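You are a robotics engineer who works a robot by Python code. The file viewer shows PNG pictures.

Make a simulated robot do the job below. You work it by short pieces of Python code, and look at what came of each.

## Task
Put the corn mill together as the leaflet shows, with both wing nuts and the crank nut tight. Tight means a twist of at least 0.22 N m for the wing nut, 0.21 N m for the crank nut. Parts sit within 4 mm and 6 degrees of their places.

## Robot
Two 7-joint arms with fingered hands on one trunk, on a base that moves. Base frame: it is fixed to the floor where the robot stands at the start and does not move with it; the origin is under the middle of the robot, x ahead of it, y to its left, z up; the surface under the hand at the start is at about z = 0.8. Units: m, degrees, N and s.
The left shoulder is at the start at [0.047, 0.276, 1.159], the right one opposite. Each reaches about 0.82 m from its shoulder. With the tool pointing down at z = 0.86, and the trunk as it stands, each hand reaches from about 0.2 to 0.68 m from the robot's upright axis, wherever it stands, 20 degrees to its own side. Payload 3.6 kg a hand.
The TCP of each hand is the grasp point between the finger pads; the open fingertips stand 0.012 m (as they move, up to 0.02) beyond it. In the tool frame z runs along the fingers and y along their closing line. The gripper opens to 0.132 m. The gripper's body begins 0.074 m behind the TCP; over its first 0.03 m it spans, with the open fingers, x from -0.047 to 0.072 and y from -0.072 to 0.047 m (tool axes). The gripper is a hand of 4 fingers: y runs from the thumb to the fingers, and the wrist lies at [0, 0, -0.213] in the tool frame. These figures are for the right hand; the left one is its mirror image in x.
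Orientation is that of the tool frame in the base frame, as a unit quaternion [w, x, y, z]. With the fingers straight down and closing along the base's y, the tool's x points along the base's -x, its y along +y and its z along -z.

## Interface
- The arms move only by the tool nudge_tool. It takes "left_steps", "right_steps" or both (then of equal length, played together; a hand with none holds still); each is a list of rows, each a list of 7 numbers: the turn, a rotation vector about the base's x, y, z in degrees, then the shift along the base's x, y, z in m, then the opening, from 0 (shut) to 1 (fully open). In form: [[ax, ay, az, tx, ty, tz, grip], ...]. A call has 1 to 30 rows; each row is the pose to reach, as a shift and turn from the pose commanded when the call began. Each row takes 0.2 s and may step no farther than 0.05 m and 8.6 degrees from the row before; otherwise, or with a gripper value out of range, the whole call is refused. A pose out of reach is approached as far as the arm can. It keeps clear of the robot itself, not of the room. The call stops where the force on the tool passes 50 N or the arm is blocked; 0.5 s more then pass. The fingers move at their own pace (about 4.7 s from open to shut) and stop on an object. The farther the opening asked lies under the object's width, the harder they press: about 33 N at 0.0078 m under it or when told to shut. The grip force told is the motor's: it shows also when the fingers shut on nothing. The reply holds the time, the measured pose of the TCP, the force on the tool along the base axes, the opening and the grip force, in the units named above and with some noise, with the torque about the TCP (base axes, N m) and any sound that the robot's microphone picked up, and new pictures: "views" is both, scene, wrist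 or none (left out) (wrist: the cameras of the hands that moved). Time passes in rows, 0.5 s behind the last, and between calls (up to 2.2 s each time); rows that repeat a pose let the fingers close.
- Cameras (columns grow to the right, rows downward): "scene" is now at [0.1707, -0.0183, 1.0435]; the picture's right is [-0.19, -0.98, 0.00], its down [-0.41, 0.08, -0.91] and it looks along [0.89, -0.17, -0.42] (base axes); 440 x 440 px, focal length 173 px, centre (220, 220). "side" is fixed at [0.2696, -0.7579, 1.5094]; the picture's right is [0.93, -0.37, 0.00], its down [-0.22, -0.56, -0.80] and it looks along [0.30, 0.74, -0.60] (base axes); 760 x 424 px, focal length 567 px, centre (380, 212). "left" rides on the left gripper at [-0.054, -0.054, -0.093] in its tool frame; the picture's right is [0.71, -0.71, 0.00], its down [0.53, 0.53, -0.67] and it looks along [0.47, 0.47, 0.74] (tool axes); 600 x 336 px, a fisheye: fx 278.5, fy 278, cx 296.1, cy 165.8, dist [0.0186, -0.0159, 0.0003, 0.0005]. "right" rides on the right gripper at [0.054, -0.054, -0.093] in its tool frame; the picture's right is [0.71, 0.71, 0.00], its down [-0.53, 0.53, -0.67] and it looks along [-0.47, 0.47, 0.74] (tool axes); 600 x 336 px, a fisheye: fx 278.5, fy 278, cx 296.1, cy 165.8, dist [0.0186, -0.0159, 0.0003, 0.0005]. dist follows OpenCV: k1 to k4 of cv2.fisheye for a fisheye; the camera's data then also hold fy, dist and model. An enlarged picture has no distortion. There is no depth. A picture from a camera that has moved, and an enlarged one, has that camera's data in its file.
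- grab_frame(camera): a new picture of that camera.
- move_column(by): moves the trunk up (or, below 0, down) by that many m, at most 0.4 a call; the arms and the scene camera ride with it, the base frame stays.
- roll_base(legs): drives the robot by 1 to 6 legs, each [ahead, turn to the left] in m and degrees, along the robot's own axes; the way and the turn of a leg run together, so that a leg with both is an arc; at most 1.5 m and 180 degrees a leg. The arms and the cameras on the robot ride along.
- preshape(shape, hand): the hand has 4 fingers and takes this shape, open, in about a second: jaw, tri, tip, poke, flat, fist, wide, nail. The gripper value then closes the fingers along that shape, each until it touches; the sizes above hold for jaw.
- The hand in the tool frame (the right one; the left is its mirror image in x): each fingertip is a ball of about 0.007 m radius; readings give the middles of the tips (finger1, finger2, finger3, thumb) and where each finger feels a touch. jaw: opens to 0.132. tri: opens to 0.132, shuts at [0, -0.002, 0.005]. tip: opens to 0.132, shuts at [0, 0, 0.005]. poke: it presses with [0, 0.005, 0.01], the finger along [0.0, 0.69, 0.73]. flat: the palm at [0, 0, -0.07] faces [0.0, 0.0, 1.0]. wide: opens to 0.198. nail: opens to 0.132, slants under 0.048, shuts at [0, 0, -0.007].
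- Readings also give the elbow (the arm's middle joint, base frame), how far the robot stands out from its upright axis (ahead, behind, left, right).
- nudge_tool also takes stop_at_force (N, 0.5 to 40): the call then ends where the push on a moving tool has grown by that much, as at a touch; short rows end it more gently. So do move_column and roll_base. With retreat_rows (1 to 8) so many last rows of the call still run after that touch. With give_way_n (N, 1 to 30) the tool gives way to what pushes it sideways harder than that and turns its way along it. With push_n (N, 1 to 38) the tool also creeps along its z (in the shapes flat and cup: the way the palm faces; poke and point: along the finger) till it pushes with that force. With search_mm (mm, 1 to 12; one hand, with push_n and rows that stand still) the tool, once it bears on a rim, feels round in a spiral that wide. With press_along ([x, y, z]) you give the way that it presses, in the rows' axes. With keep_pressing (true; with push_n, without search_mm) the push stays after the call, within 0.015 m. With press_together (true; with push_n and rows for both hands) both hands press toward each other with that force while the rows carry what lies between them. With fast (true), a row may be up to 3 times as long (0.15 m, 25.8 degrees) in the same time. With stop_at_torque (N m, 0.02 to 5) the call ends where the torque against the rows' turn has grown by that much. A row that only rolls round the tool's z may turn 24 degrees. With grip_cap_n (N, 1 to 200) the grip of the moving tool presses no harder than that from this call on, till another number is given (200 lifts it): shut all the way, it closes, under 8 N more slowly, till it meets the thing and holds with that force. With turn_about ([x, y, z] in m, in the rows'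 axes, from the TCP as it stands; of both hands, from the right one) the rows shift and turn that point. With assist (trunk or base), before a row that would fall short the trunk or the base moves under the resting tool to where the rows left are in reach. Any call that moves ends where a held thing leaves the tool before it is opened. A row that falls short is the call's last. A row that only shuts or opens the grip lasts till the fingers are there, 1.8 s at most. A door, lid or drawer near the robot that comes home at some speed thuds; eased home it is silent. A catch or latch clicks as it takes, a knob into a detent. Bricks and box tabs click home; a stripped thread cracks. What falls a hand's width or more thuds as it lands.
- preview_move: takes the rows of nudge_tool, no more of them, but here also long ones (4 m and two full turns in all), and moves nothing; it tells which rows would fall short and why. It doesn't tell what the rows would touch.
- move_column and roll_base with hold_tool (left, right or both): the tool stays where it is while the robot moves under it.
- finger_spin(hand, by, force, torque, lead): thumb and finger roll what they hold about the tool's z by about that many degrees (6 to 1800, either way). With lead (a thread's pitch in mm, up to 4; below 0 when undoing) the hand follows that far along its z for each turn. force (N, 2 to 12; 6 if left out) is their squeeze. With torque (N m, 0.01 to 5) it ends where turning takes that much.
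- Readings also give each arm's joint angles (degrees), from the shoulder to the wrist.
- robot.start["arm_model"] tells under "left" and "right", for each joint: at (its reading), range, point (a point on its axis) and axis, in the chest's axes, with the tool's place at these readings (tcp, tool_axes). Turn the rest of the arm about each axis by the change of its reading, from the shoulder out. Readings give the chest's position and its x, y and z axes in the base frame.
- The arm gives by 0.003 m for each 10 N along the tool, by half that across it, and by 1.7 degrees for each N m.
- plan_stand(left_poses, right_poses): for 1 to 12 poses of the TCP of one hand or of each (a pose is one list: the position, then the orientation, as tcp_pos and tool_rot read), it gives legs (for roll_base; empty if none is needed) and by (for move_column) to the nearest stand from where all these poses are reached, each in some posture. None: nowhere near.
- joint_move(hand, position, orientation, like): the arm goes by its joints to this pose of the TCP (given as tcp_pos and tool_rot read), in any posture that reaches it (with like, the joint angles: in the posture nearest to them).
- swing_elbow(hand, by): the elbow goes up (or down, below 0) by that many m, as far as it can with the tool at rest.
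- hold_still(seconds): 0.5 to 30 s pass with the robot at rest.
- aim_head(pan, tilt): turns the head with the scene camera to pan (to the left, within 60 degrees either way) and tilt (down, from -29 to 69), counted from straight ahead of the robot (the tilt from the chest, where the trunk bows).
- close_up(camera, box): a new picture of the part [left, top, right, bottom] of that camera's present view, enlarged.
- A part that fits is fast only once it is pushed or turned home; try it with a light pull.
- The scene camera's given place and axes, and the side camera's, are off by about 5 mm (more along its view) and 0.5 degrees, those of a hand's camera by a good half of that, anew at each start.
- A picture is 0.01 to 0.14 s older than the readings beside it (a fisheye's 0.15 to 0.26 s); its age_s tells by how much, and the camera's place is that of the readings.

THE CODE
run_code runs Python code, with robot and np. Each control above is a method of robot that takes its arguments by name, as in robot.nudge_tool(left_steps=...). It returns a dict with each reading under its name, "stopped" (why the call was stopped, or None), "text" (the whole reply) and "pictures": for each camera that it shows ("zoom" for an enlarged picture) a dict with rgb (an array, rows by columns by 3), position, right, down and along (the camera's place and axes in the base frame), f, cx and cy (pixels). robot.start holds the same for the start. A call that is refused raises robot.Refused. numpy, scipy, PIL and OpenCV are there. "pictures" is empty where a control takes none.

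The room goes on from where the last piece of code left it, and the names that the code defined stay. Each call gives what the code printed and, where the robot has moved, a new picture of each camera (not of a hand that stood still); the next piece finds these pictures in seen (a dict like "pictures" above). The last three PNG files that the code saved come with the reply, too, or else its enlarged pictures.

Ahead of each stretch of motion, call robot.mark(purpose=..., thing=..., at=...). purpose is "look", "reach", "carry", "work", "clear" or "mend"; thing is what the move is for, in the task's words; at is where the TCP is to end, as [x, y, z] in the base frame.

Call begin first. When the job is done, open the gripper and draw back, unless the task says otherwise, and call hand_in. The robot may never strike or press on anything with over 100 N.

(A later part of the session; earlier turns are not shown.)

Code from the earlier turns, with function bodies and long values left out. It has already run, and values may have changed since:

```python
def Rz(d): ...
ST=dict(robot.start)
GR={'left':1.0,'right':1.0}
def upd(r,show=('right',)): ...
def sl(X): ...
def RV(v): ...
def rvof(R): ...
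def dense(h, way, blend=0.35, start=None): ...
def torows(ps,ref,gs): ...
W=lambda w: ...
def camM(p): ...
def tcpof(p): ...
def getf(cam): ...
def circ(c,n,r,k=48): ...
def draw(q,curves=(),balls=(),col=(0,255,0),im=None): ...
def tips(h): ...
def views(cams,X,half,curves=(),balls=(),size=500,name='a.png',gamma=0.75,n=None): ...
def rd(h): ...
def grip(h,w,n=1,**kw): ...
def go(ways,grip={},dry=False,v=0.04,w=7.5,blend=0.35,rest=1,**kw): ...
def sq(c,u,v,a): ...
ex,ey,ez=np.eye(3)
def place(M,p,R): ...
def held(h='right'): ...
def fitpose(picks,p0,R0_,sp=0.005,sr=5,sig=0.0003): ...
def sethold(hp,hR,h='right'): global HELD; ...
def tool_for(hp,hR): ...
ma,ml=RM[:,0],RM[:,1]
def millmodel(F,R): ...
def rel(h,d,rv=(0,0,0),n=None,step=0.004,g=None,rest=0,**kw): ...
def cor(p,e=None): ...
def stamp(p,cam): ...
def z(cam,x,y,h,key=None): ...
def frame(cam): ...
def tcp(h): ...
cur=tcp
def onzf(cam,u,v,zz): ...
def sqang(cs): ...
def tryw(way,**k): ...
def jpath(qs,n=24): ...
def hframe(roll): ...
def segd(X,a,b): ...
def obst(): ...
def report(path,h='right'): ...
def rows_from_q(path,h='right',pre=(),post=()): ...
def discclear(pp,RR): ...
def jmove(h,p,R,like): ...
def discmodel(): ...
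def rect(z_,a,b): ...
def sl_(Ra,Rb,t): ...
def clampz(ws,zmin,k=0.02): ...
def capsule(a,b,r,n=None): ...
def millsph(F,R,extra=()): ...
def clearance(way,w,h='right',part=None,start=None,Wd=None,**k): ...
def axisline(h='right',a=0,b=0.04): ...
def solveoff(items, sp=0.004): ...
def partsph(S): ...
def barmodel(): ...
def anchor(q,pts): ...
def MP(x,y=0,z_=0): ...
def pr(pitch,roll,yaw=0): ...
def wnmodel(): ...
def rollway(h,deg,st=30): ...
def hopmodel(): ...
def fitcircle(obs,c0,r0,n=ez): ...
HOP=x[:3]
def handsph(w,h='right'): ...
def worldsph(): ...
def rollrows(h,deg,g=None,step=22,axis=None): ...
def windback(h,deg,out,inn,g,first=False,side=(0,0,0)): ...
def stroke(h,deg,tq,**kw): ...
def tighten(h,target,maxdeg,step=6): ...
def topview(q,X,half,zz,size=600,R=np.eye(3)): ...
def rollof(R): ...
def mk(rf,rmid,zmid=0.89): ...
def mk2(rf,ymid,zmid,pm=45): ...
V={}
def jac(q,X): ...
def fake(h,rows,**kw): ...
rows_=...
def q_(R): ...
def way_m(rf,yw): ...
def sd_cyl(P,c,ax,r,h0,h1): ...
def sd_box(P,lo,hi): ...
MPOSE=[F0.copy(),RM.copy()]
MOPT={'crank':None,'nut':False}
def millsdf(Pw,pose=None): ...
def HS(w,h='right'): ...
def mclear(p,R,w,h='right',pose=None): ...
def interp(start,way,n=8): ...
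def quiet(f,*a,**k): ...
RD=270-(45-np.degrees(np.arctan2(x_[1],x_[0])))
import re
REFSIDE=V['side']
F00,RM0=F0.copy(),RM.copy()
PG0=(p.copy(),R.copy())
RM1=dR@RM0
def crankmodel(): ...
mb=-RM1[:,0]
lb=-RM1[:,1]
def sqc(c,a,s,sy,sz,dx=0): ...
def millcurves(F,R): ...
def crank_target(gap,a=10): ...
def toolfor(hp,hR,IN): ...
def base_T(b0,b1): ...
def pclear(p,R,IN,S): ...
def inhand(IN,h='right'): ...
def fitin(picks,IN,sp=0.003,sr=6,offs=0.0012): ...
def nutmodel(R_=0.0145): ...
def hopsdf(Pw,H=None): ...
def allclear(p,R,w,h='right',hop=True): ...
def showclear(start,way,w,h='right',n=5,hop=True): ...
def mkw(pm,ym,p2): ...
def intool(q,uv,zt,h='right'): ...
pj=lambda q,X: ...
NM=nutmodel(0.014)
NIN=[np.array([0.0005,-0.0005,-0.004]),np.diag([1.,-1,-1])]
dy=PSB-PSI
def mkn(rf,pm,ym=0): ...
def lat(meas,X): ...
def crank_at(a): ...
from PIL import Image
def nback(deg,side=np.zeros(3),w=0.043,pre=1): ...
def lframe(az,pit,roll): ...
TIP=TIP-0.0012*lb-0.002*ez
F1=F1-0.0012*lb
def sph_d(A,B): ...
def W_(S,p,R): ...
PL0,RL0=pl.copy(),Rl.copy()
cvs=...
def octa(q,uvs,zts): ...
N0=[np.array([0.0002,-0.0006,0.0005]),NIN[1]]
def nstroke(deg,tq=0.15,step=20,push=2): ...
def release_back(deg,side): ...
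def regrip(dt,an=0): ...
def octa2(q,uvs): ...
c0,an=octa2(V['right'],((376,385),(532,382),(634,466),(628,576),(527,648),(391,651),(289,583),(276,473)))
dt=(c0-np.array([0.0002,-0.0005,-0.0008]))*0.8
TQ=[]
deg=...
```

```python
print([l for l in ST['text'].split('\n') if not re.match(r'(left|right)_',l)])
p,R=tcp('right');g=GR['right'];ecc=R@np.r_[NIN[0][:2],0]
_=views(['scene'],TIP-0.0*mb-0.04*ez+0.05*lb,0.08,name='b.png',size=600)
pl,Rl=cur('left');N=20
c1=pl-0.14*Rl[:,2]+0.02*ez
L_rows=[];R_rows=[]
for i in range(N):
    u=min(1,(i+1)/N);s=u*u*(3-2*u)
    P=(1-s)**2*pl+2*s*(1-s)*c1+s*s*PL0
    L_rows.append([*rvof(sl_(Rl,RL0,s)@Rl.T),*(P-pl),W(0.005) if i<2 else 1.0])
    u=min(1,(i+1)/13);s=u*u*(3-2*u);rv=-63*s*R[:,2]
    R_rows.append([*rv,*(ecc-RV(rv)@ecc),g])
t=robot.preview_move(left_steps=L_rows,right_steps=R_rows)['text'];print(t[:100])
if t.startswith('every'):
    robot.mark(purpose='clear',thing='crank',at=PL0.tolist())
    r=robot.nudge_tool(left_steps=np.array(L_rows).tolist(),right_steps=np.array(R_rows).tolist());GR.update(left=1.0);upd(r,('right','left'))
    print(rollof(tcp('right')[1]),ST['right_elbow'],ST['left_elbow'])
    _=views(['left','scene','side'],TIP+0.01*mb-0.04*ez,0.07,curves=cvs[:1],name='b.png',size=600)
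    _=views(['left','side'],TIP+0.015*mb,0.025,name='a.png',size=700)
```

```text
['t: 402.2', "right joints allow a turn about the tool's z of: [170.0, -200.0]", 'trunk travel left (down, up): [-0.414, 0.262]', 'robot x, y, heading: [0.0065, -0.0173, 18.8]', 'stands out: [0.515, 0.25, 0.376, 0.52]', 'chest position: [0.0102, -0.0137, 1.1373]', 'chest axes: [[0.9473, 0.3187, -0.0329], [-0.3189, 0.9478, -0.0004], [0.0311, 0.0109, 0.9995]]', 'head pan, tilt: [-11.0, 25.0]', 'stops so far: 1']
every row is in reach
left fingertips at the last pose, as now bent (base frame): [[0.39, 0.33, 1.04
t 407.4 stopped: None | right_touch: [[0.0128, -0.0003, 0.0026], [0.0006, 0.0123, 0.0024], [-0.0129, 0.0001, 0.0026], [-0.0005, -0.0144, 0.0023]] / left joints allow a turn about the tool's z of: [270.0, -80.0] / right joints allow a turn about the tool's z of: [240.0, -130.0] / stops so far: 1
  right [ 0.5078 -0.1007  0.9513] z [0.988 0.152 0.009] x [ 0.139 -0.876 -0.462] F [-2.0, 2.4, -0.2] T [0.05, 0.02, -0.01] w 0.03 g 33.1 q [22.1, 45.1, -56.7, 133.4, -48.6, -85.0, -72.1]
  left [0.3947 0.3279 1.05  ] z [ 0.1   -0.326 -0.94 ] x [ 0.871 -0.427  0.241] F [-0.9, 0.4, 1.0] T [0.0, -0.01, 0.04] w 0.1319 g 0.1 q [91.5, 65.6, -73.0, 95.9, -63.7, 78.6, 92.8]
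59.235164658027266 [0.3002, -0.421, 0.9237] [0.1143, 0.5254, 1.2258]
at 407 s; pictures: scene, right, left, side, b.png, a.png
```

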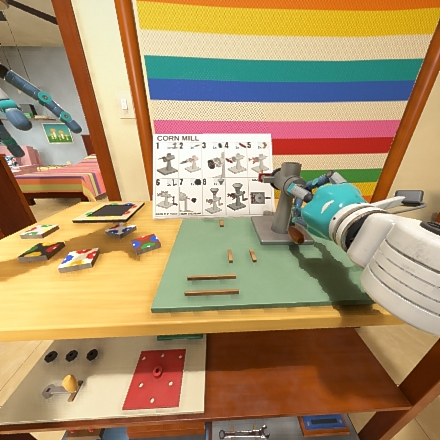

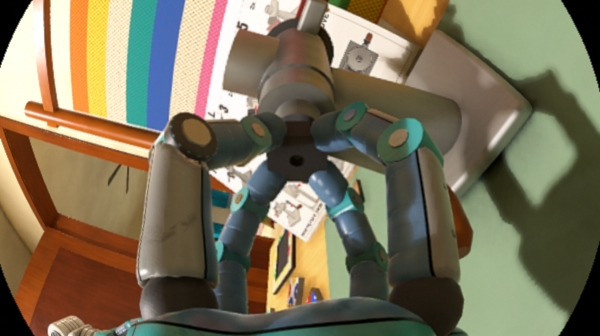

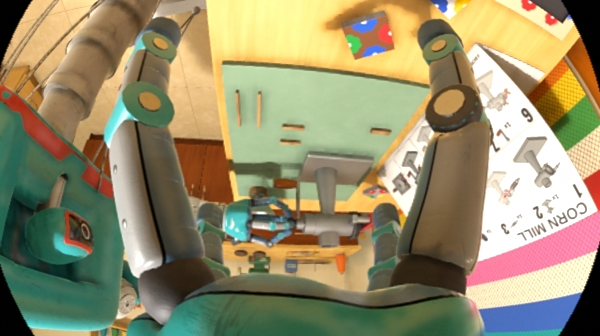

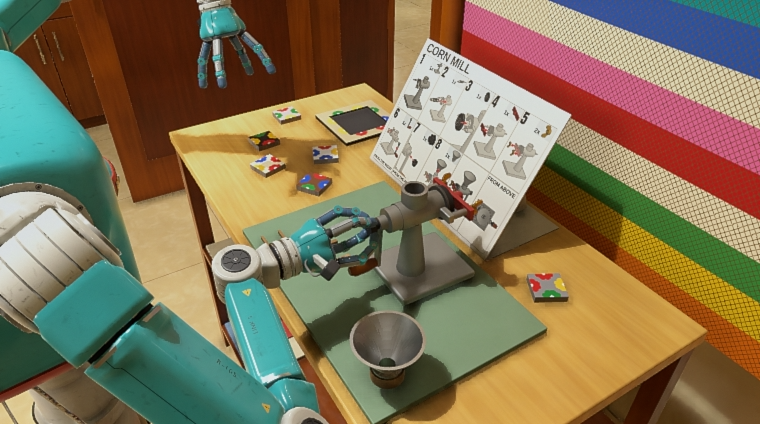

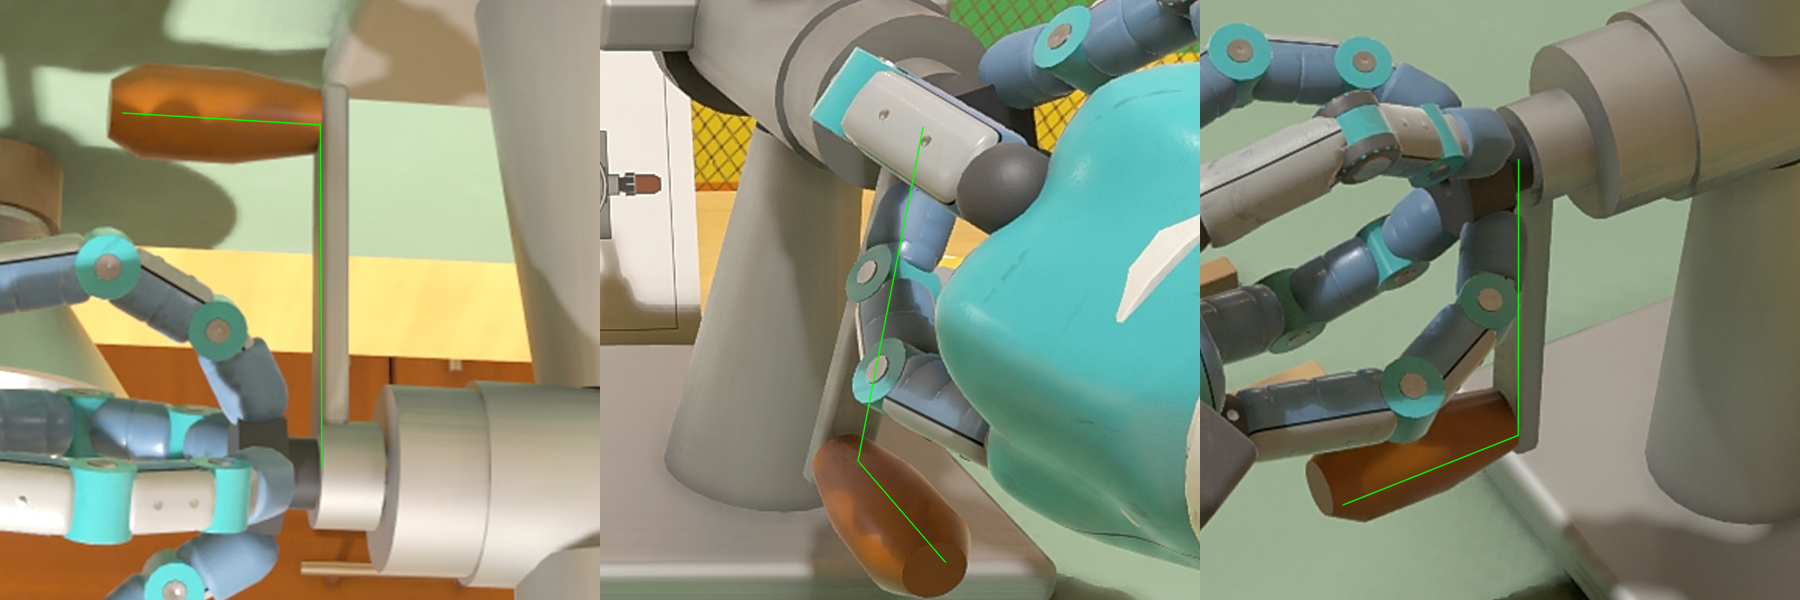

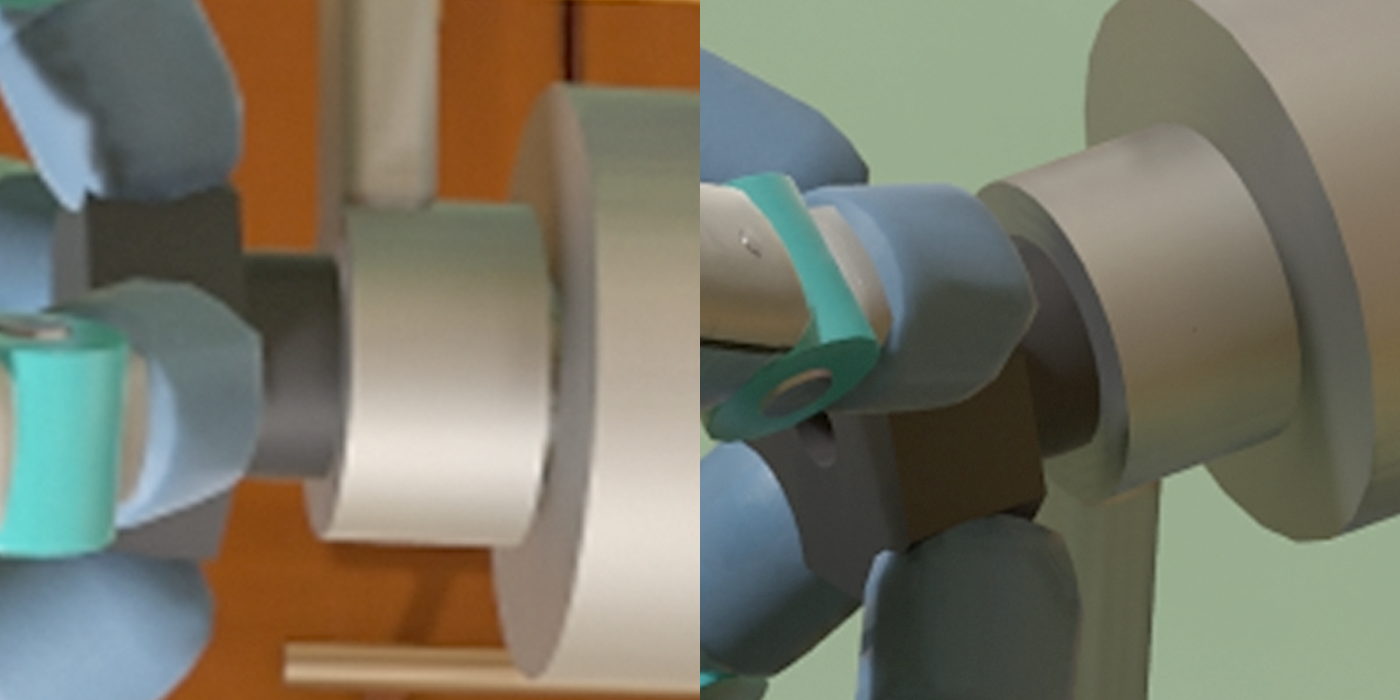

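```python
MOPT['nut']=True
pc,Rc=cur('right');r0=rollof(Rc)
GM=F1+RM1@np.array([0.064,0,0]);RG=Rz(dy)@pr(90,RD-180);print(GM)
def mkb(p1,p2,pt1=-3,pt2=20,yw=0):
    return [(pc-0.02*mb,Rc),(np.array(p1),pr(pt1,r0,yw)),(np.array(p2),pr(pt2,r0+3,yw)),(np.r_[GM[:2]+np.array([-0.004,0.004]),1.045],pr(60,r0+10,yw/2)),(np.r_[GM[:2],1.025],Rz(dy)@pr(86,RD-180)),(np.r_[GM[:2],1.0],RG)]
C={'a':mkb((0.486,-0.095,1.015),(0.535,-0.08,1.045)),'b':mkb((0.484,-0.08,1.015),(0.535,-0.065,1.045)),'c':mkb((0.484,-0.08,1.015),(0.54,-0.06,1.045),-3,18,6)}
for k,w_ in C.items():
    ok,t=quiet(go,{'right':w_},dry=True,v=0.03,w=6.5,blend=0.25)
    I=interp((pc,Rc),w_,4)
    print(k,ok,t[:230].strip()); print([int(1000*mclear(p,R,0.046+0.036*min(1,max(0,i/9)))) for i,(p,R) in enumerate(I)])
```

```text
[ 0.5814 -0.0893  0.953 ]
a True 20 rows: every row is in reach
[5, 7, 10, 14, 7, 4, 7, 15, 19, 25, 33, 37, 37, 35, 33, 32, 32, 32, 28, 22, 17, 13, 10, 10]
b True 20 rows: every row is in reach
[5, 7, 10, 14, 8, 7, 12, 23, 26, 32, 34, 35, 33, 31, 31, 32, 32, 32, 28, 22, 17, 13, 10, 10]
c True 20 rows: every row is in reach
[5, 7, 10, 14, 8, 6, 11, 22, 26, 29, 31, 26, 25, 26, 28, 32, 31, 32, 28, 22, 17, 13, 10, 10]
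at 407 s; pictures: scene, side
```

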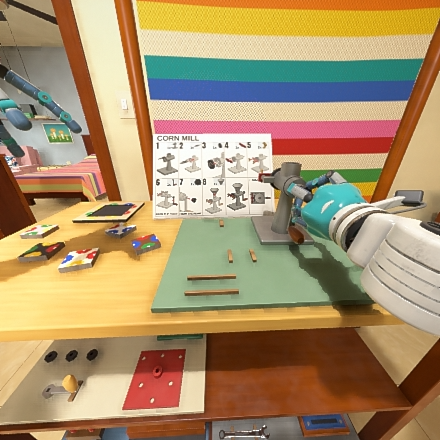

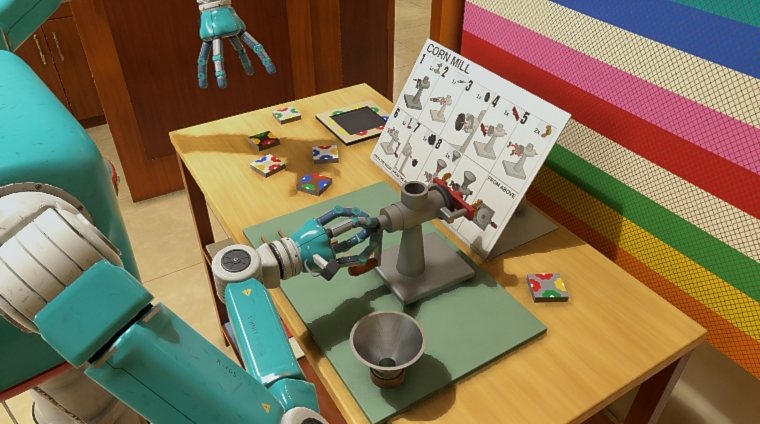

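```python
w_=mkb((0.482,-0.085,1.015),(0.535,-0.07,1.042));w_[0]=(pc-0.024*mb,Rc)
for ex_ in (0,4,8):
    wt=w_[:-2]+[(np.r_[GM[:2],1.025],Rz(dy)@pr(86+ex_,RD-180)),(np.r_[GM[:2],1.0],Rz(dy)@pr(90+ex_,RD-180))]
    print(ex_,quiet(go,{'right':wt},dry=True,v=0.03,w=6.5,blend=0.25)[1][:150])
ok=quiet(go,{'right':w_},dry=True,v=0.03,w=6.5,blend=0.25)[0]
if ok:
    robot.mark(purpose='clear',thing='crank nut',at=(pc-0.024*mb).tolist())
    r=grip('right',0.047,2)
    if 'right_touch' not in r['text']:
        robot.mark(purpose='reach',thing='corn mill body',at=[float(GM[0]),float(GM[1]),0.954])
        r=go({'right':w_},grip={'right':W(0.082)},v=0.03,w=6.5,blend=0.25,rest=2)
        print(ST['right_elbow'])
        _=views(['left','right','side','scene'],GM+0.02*ez,0.075,curves=millcurves(F1,RM1),name='a.png',size=700,n=2)
```

```text
0 20 rows: every row is in reach

4 20 rows: every row is in reach

8 21 rows: every row is in reach

t 408.8 stopped: None | left_mean force: [0.1, 0.02, 0.07] / right_mean force: [-0.93, 0.64, -0.04] / right joints allow a turn about the tool's z of: [240.0, -130.0] / stops so far: 1
  right [ 0.5085 -0.1016  0.9497] z [0.988 0.151 0.011] x [ 0.139 -0.877 -0.461] F [0.1, 0.6, 0.8] T [0.01, -0.01, -0.02] w 0.0466 g 0.1 q [22.1, 45.3, -56.6, 133.4, -48.5, -84.8, -71.9]
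  tips [[0.0296, -0.0005, 0.005], [-0.0003, 0.0294, 0.0055], [-0.0299, -0.0007, 0.0044], [0.0008, -0.0305, 0.0051]]
t 413.3 stopped: None | left_mean force: [0.22, 0.24, 0.06] / right_mean force: [0.43, -0.02, -0.33] / right joints allow a turn about the tool's z of: [250.0, -90.0] / stops so far: 1
  right [ 0.581  -0.0882  0.9995] z [ 0.005 -0.001 -1.   ] x [-0.601 -0.799 -0.002] F [0.2, -0.5, 0.4] T [-0.03, -0.02, 0.0] w 0.0822 g 0.0 q [71.2, 46.7, -41.9, 84.7, 78.3, -111.4, -77.8]
  miss [-0.4  1.1 -0.5] [-0.02 -0.23 -0.28]
[0.443, -0.3201, 1.1189]
at 413 s; pictures: scene, right, side, a.png
```

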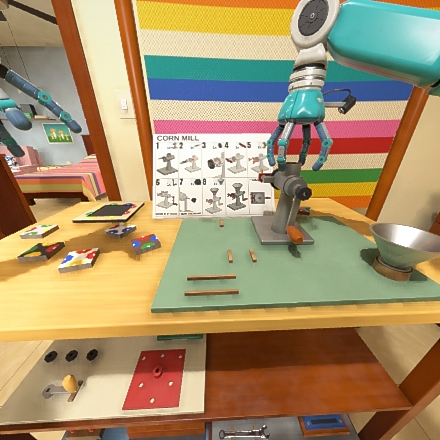

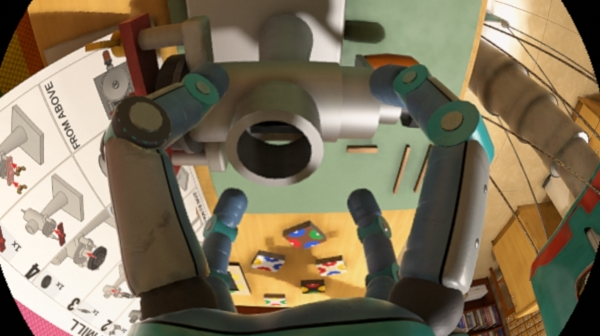

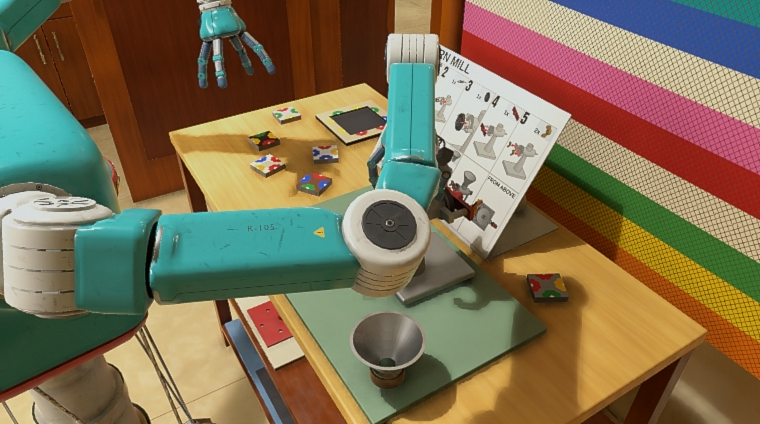

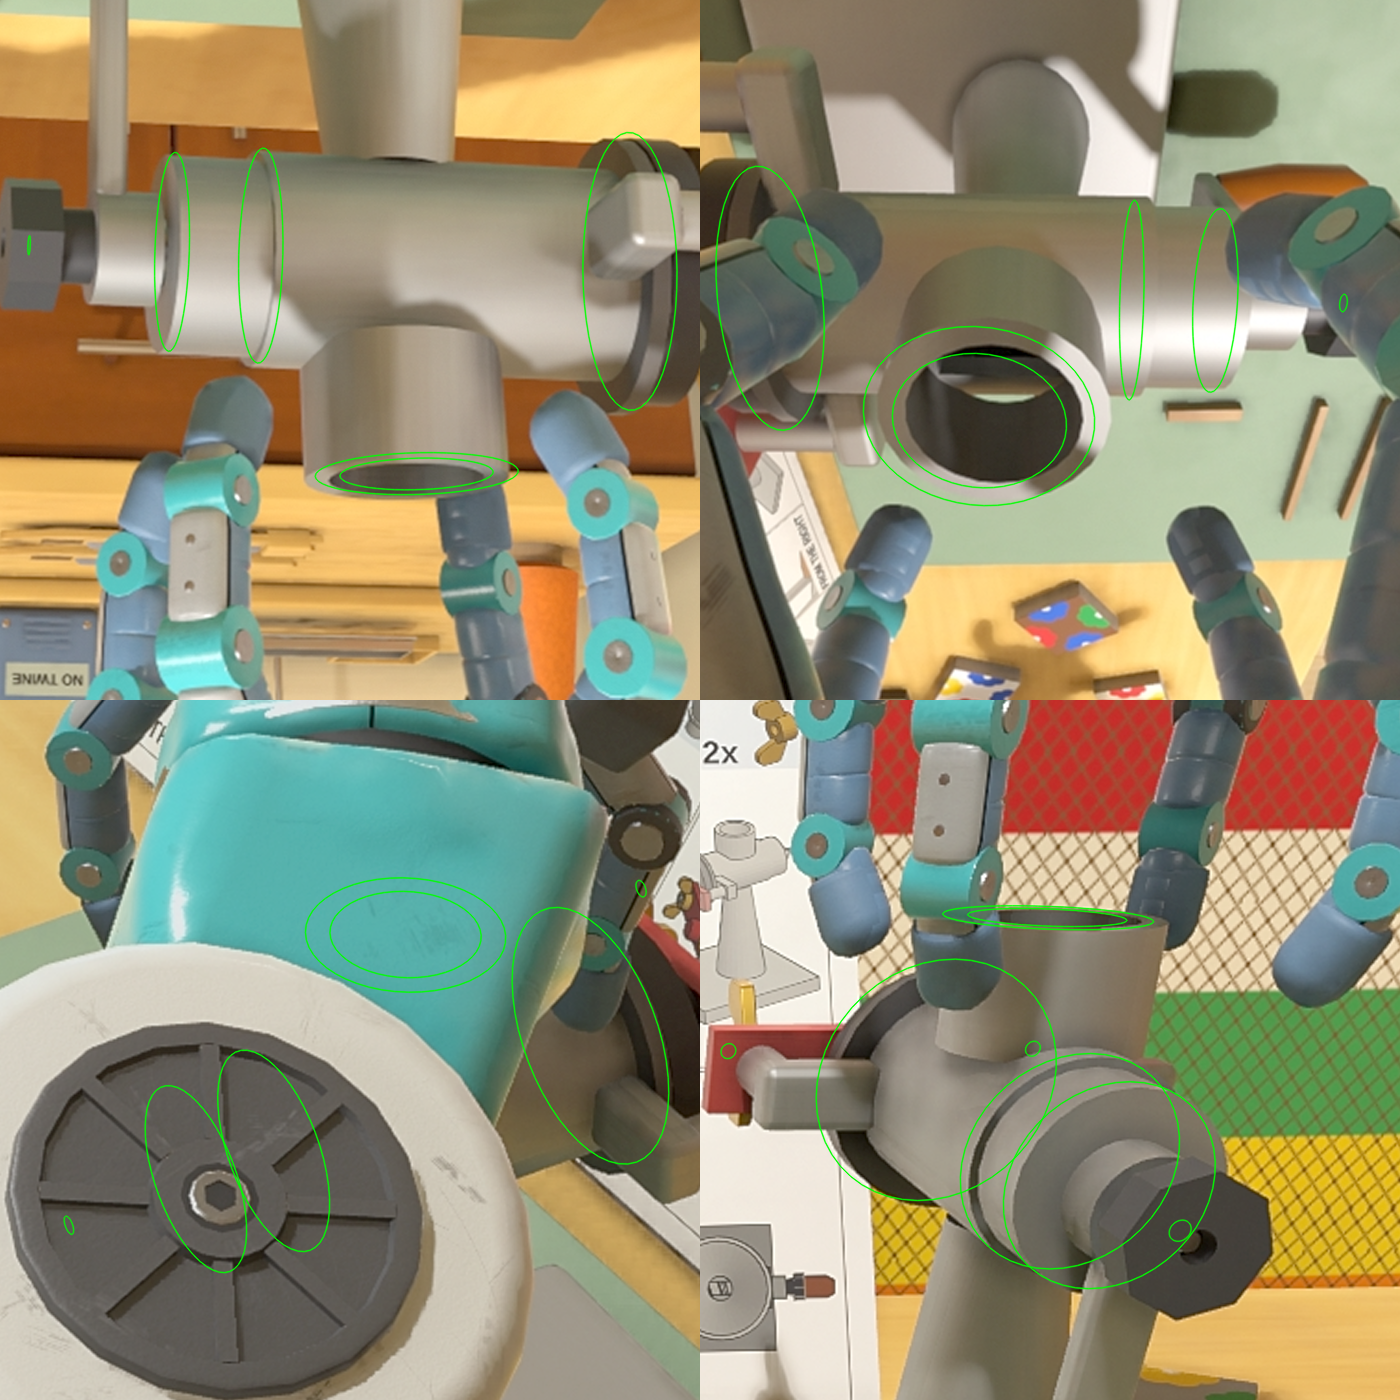

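```python
dxy=-0.003*mb-0.0013*lb; g=GR['right']
rows=[[0,0,0,*(dxy*min(1,(i+1)/2)-ez*d),g] for i,d in enumerate((0.005,0.014,0.024,0.034,0.042,0.046))]
r=rows_('right',rows,stop_at_force=5)
if r['stopped'] is None:
    r=rows_('right',[[0,0,0,0,0,0,W(0.05)]]*3)
_=views(['left','right','scene'],GM+0.01*ez,0.075,name='a.png',size=600)
```

```text
t 415.6 stopped: None | right joints allow a turn about the tool's z of: [250.0, -90.0] / stops so far: 1
  right [ 0.5792 -0.0888  0.9537] z [ 0.005  0.    -1.   ] x [-0.6   -0.8   -0.003] F [0.0, 0.7, -0.5] T [-0.01, 0.0, 0.0] w 0.0822 g 0.0 q [70.4, 49.6, -50.9, 86.7, 80.8, -102.2, -76.7]
  tips [[0.0478, 0.0006, 0.0048], [0.0005, 0.0464, 0.0045], [-0.0468, -0.0003, 0.0048], [-0.0001, -0.0481, 0.0064]]
t 417.0 stopped: None | left_mean force: [-0.13, -0.14, 0.01] / right_mean force: [0.05, -1.24, -0.01] / right_touch: [[0.0305, 0.002, 0.0037], [0.0028, 0.0303, 0.0012], [-0.032, -0.0021, 0.004], [-0.0021, -0.033, 0.0037]] / right joints allow a turn about the tool's z of: [250.0, -90.0] / stops so far: 1
  right [ 0.5779 -0.0894  0.9521] z [ 0.013  0.001 -1.   ] x [-0.602 -0.799 -0.008] F [-0.6, -3.1, -1.1] T [0.02, -0.27, -0.04] w 0.058 g 32.5 q [70.1, 49.8, -50.9, 87.2, 80.4, -101.8, -76.5]
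  tips [[0.0336, -0.0008, 0.004], [-0.0003, 0.0323, 0.004], [-0.0333, 0.0001, 0.0042], [-0.0008, -0.0353, 0.0042]]
at 417 s; pictures: scene, right, side, a.png
```

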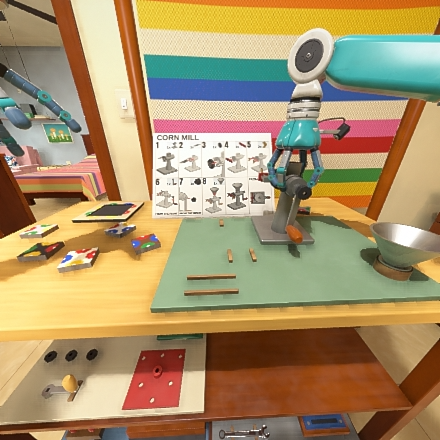

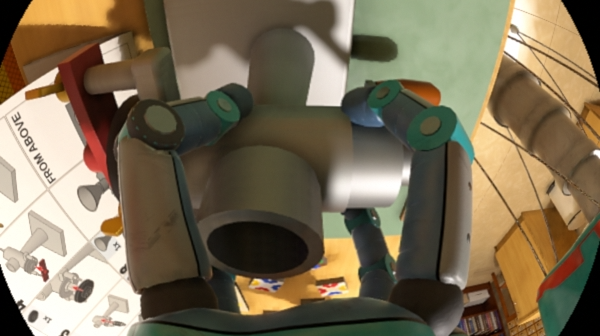

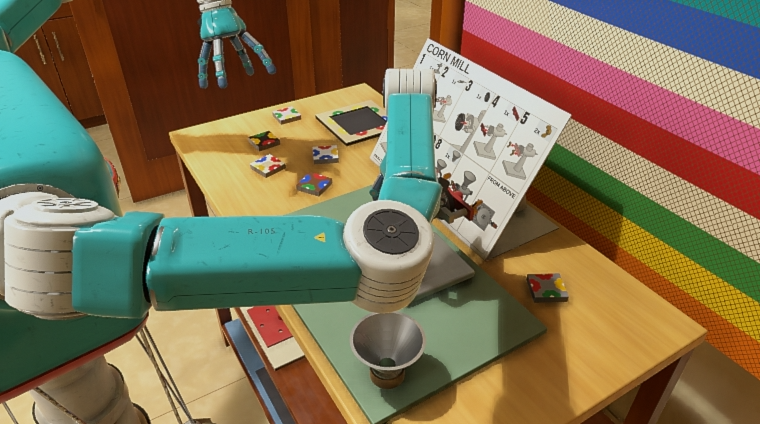

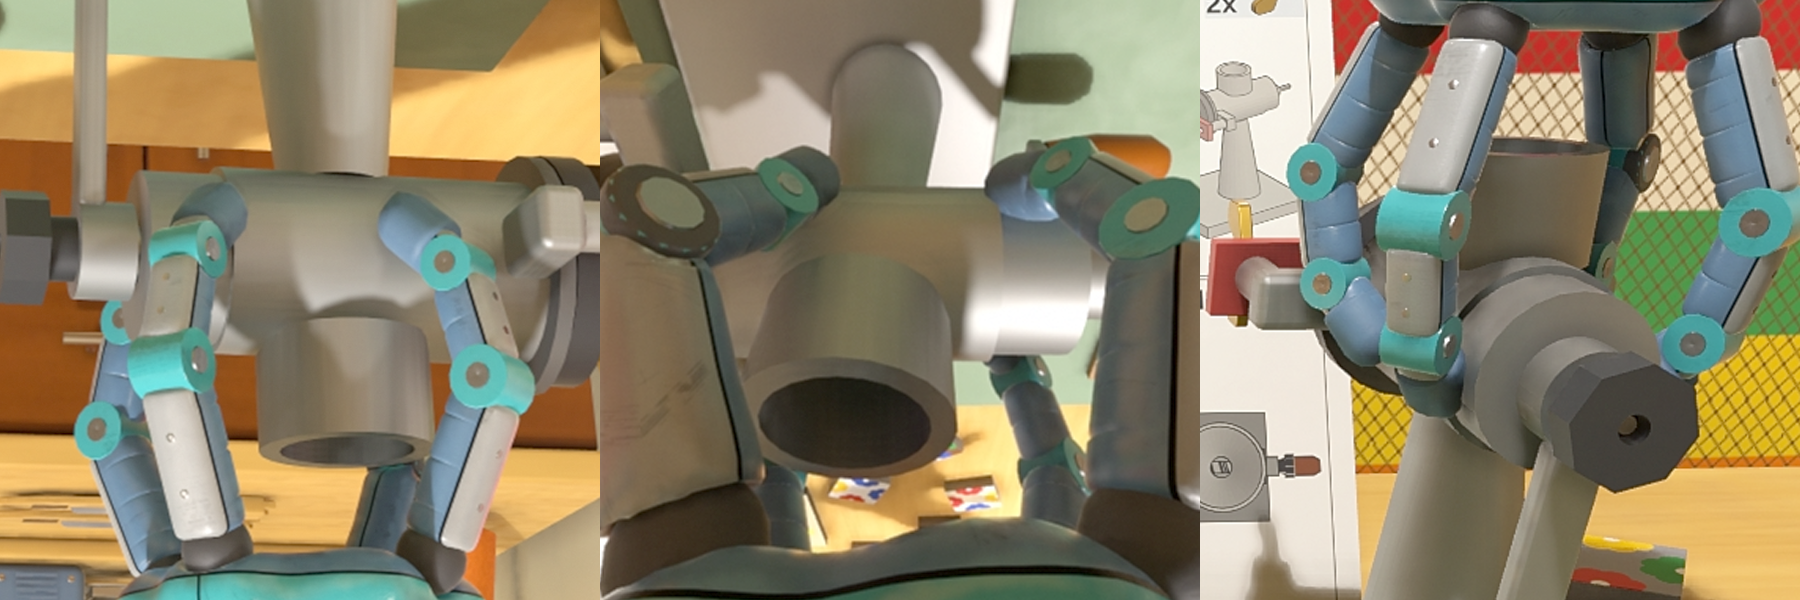

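```python
p,R=tcp('right');g=GR['right']
tgt=PG0[0]-0.001*ma;piv=(tgt-p)/2;piv[2]=0
ang=np.degrees(np.arctan2((PG0[1]@R.T)[1,0],(PG0[1]@R.T)[0,0]))%360-360;print(piv,ang)
robot.mark(purpose='work',thing='corn mill body',at=tgt.tolist())
tot=ang-1.9
s=np.r_[1,2.5,4.5,6.5,np.full(20,7.5),6.5,5,3,1.5]; s=np.cumsum(s)*tot/s.sum()
rows=[[0,0,float(a),0,0,0,g] for a in s]+[[0,0,tot+1.9,0,0,0,g]]*2
t=robot.preview_move(right_steps=rows)['text'];print(len(rows),t[:100])
if t.startswith('every'):
    r=rows_('right',rows,stop_at_torque=2.3,turn_about=piv.tolist())
    print(np.round(rvof(tcp('right')[1]@PG0[1].T),2),np.round(tcp('right')[0]-PG0[0],4),ST['right_elbow'])
    _=views(['left','scene'],MP(0.05,0,-0.05),0.13,curves=millcurves(F00,RM0),name='a.png',size=800)
    _=views(['side'],MP(0.04,0,-0.12),0.12,name='b.png',size=900)
    Image.fromarray(np.hstack([REFSIDE['rgb'],V['side']['rgb']]).astype(np.uint8)).save('b.png')
```

```text
[0.0106 0.003  0.    ] -179.05241604500446
30 every row is in reach
right fingertips at the last pose, as now bent (base frame): [[0.6, -0.063, 0.
t 424.6 stopped: None | right_touch: [[0.0314, 0.0019, 0.0025], [0.0018, 0.0296, 0.0033], [-0.0318, -0.0019, 0.0043], [-0.0015, -0.032, 0.0035]] / right joints allow a turn about the tool's z of: [70.0, -270.0] / stops so far: 1
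  right [ 0.5996 -0.0843  0.9511] z [-0.012 -0.005 -1.   ] x [ 0.575  0.818 -0.011] F [-1.0, 0.2, -4.8] T [-0.11, 0.34, 0.3] w 0.0577 g 33.3 q [71.1, 46.2, -49.6, 79.0, 78.7, -103.3, 96.7]
  tips [[0.0319, 0.0001, 0.0041], [-0.0003, 0.0323, 0.004], [-0.0333, 0.0001, 0.0042], [-0.0003, -0.0332, 0.0039]]
[-0.55  0.11  0.95] [-0.0005 -0.001  -0.0024] [0.4416, -0.3189, 1.1083]
at 425 s; pictures: scene, right, side, a.png, b.png
```

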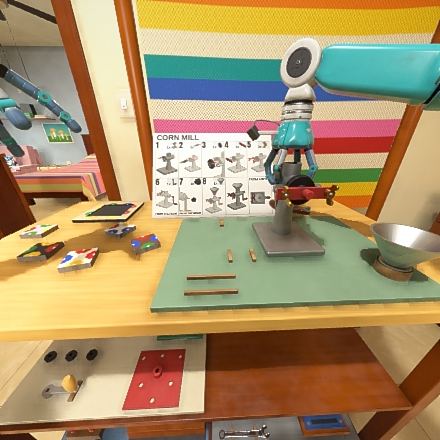

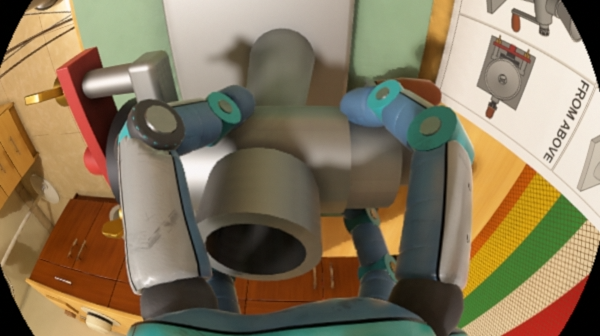

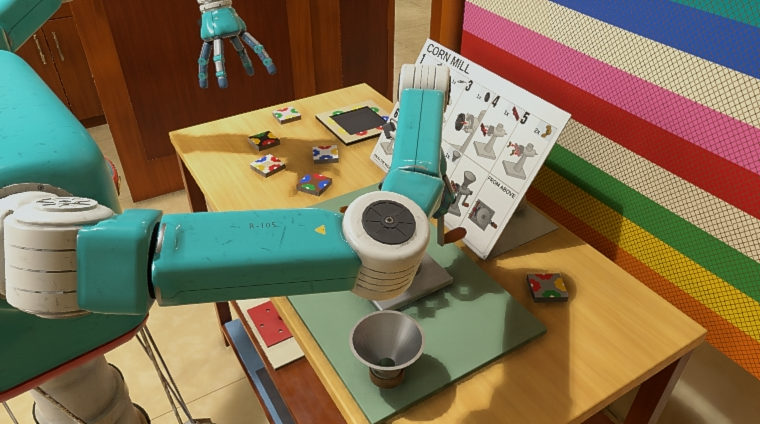

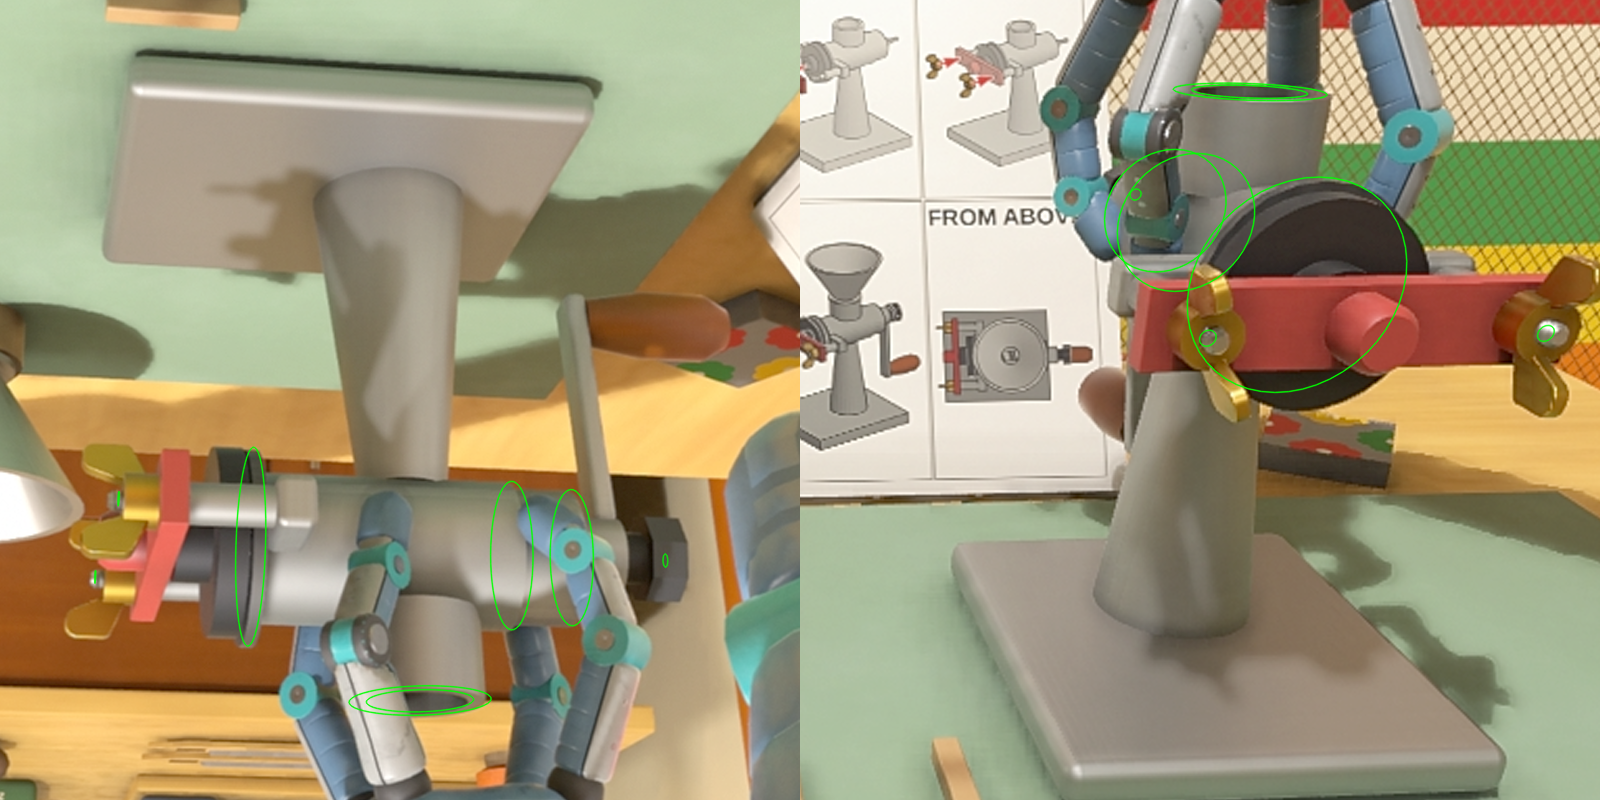

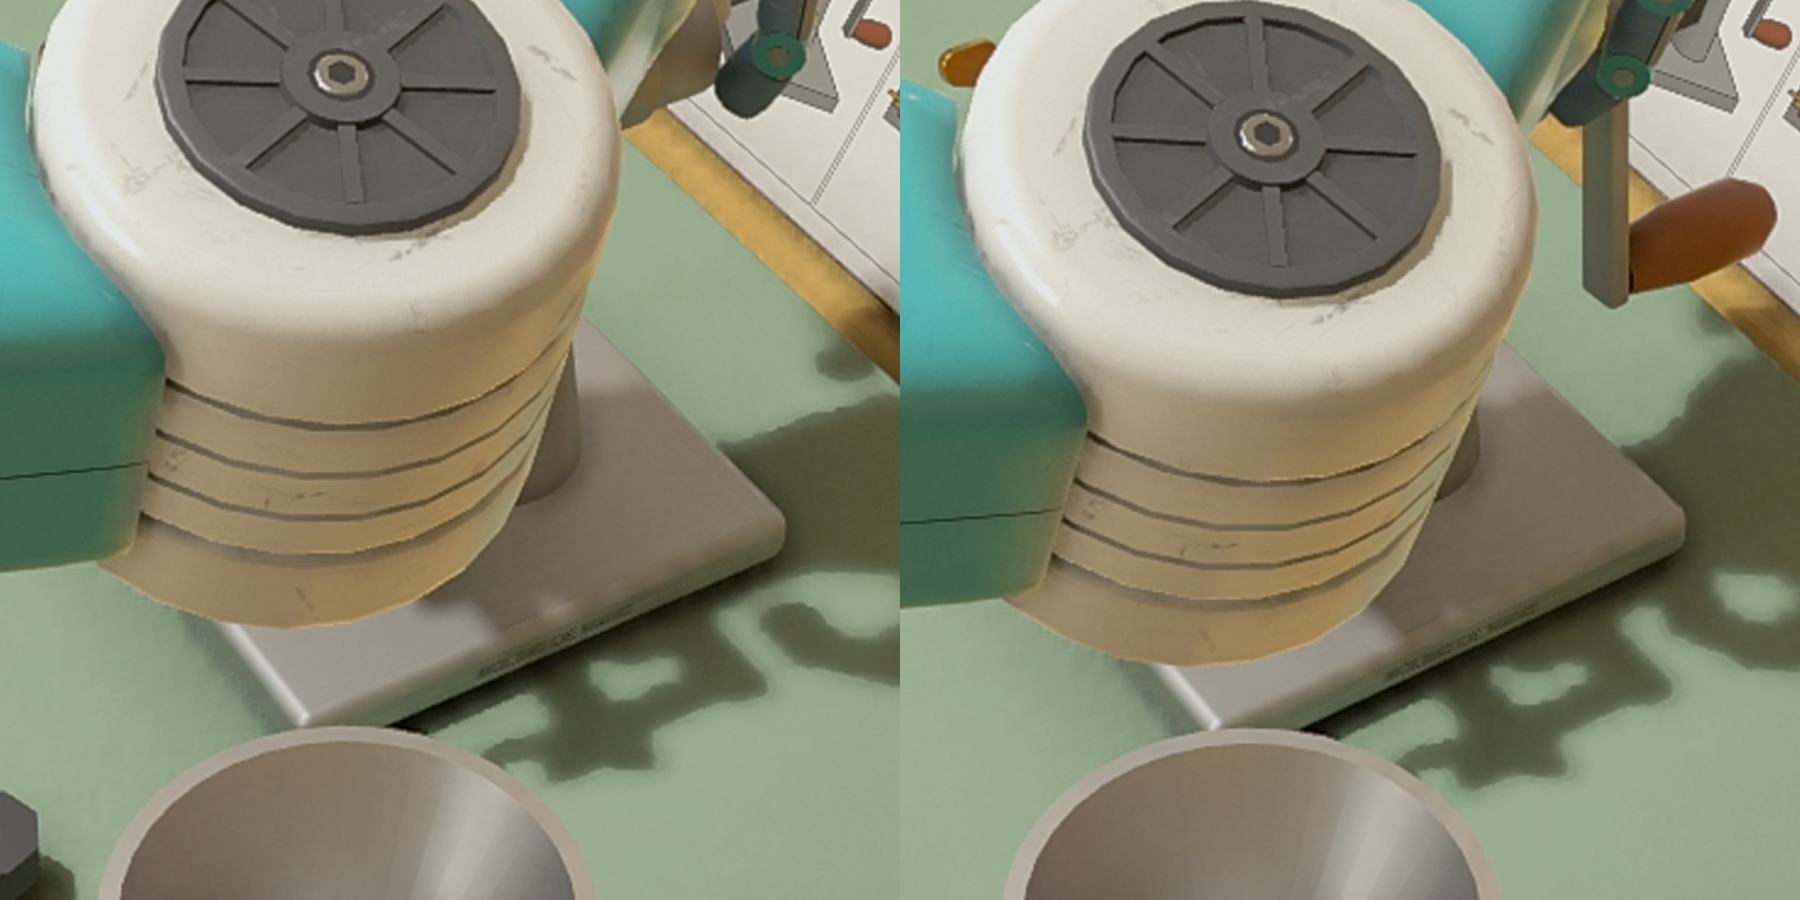

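```python
import inspect
print(tcp('right'), cur('right'))
print(F00, HOP, MPOSE)
```

```text
(array([ 0.5996, -0.0843,  0.9511]), array([[ 0.5749,  0.8182, -0.0123],
       [ 0.8182, -0.5749, -0.0054],
       [-0.0115, -0.0069, -0.9999]])) (array([ 0.5996, -0.0843,  0.9511]), array([[ 0.5749,  0.8182, -0.0123],
       [ 0.8182, -0.5749, -0.0054],
       [-0.0115, -0.0069, -0.9999]]))
[ 0.5371 -0.095   0.953 ] [ 0.4703 -0.2712  0.8938] [array([ 0.6447, -0.08  ,  0.953 ]), array([[-0.9895,  0.1448,  0.    ],
       [-0.1448, -0.9895,  0.    ],
       [ 0.    ,  0.    ,  1.    ]])]
at 425 s; pictures: none, as the robot has not moved
```

```python
ims=[]
for c in ('scene','side','left','right'):
    r=robot.grab_frame(camera=c); p=list(r['pictures'].values())[0]; ims.append(p['rgb'])
from PIL import Image
Wd=1360; im=Image.new('RGB',(Wd,800))
im.paste(Image.fromarray(ims[0]),(0,0)); im.paste(Image.fromarray(ims[1]),(450,0)); im.paste(Image.fromarray(ims[2]),(0,450)); im.paste(Image.fromarray(ims[3]),(620,450)); im.save('all.png')
hc=[circ(HOP,ez,0.053),circ(HOP-[0,0,0.05],ez,0.019),circ([HOP[0],HOP[1],0.8135],ez,0.025)]
_=views(['scene','side'],HOP-[0,0,0.035],0.07,curves=hc,size=650,name='b.png')
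_=views(['scene','side'],HOP-[0,0,0.035],0.07,size=650,name='c.png')
import os; print([f for f in os.listdir('.') if f.endswith('png')])
```

```text
['a.png', 'c.png', 'all.png', 'b.png']
at 425 s; pictures: all.png, b.png, c.png
```

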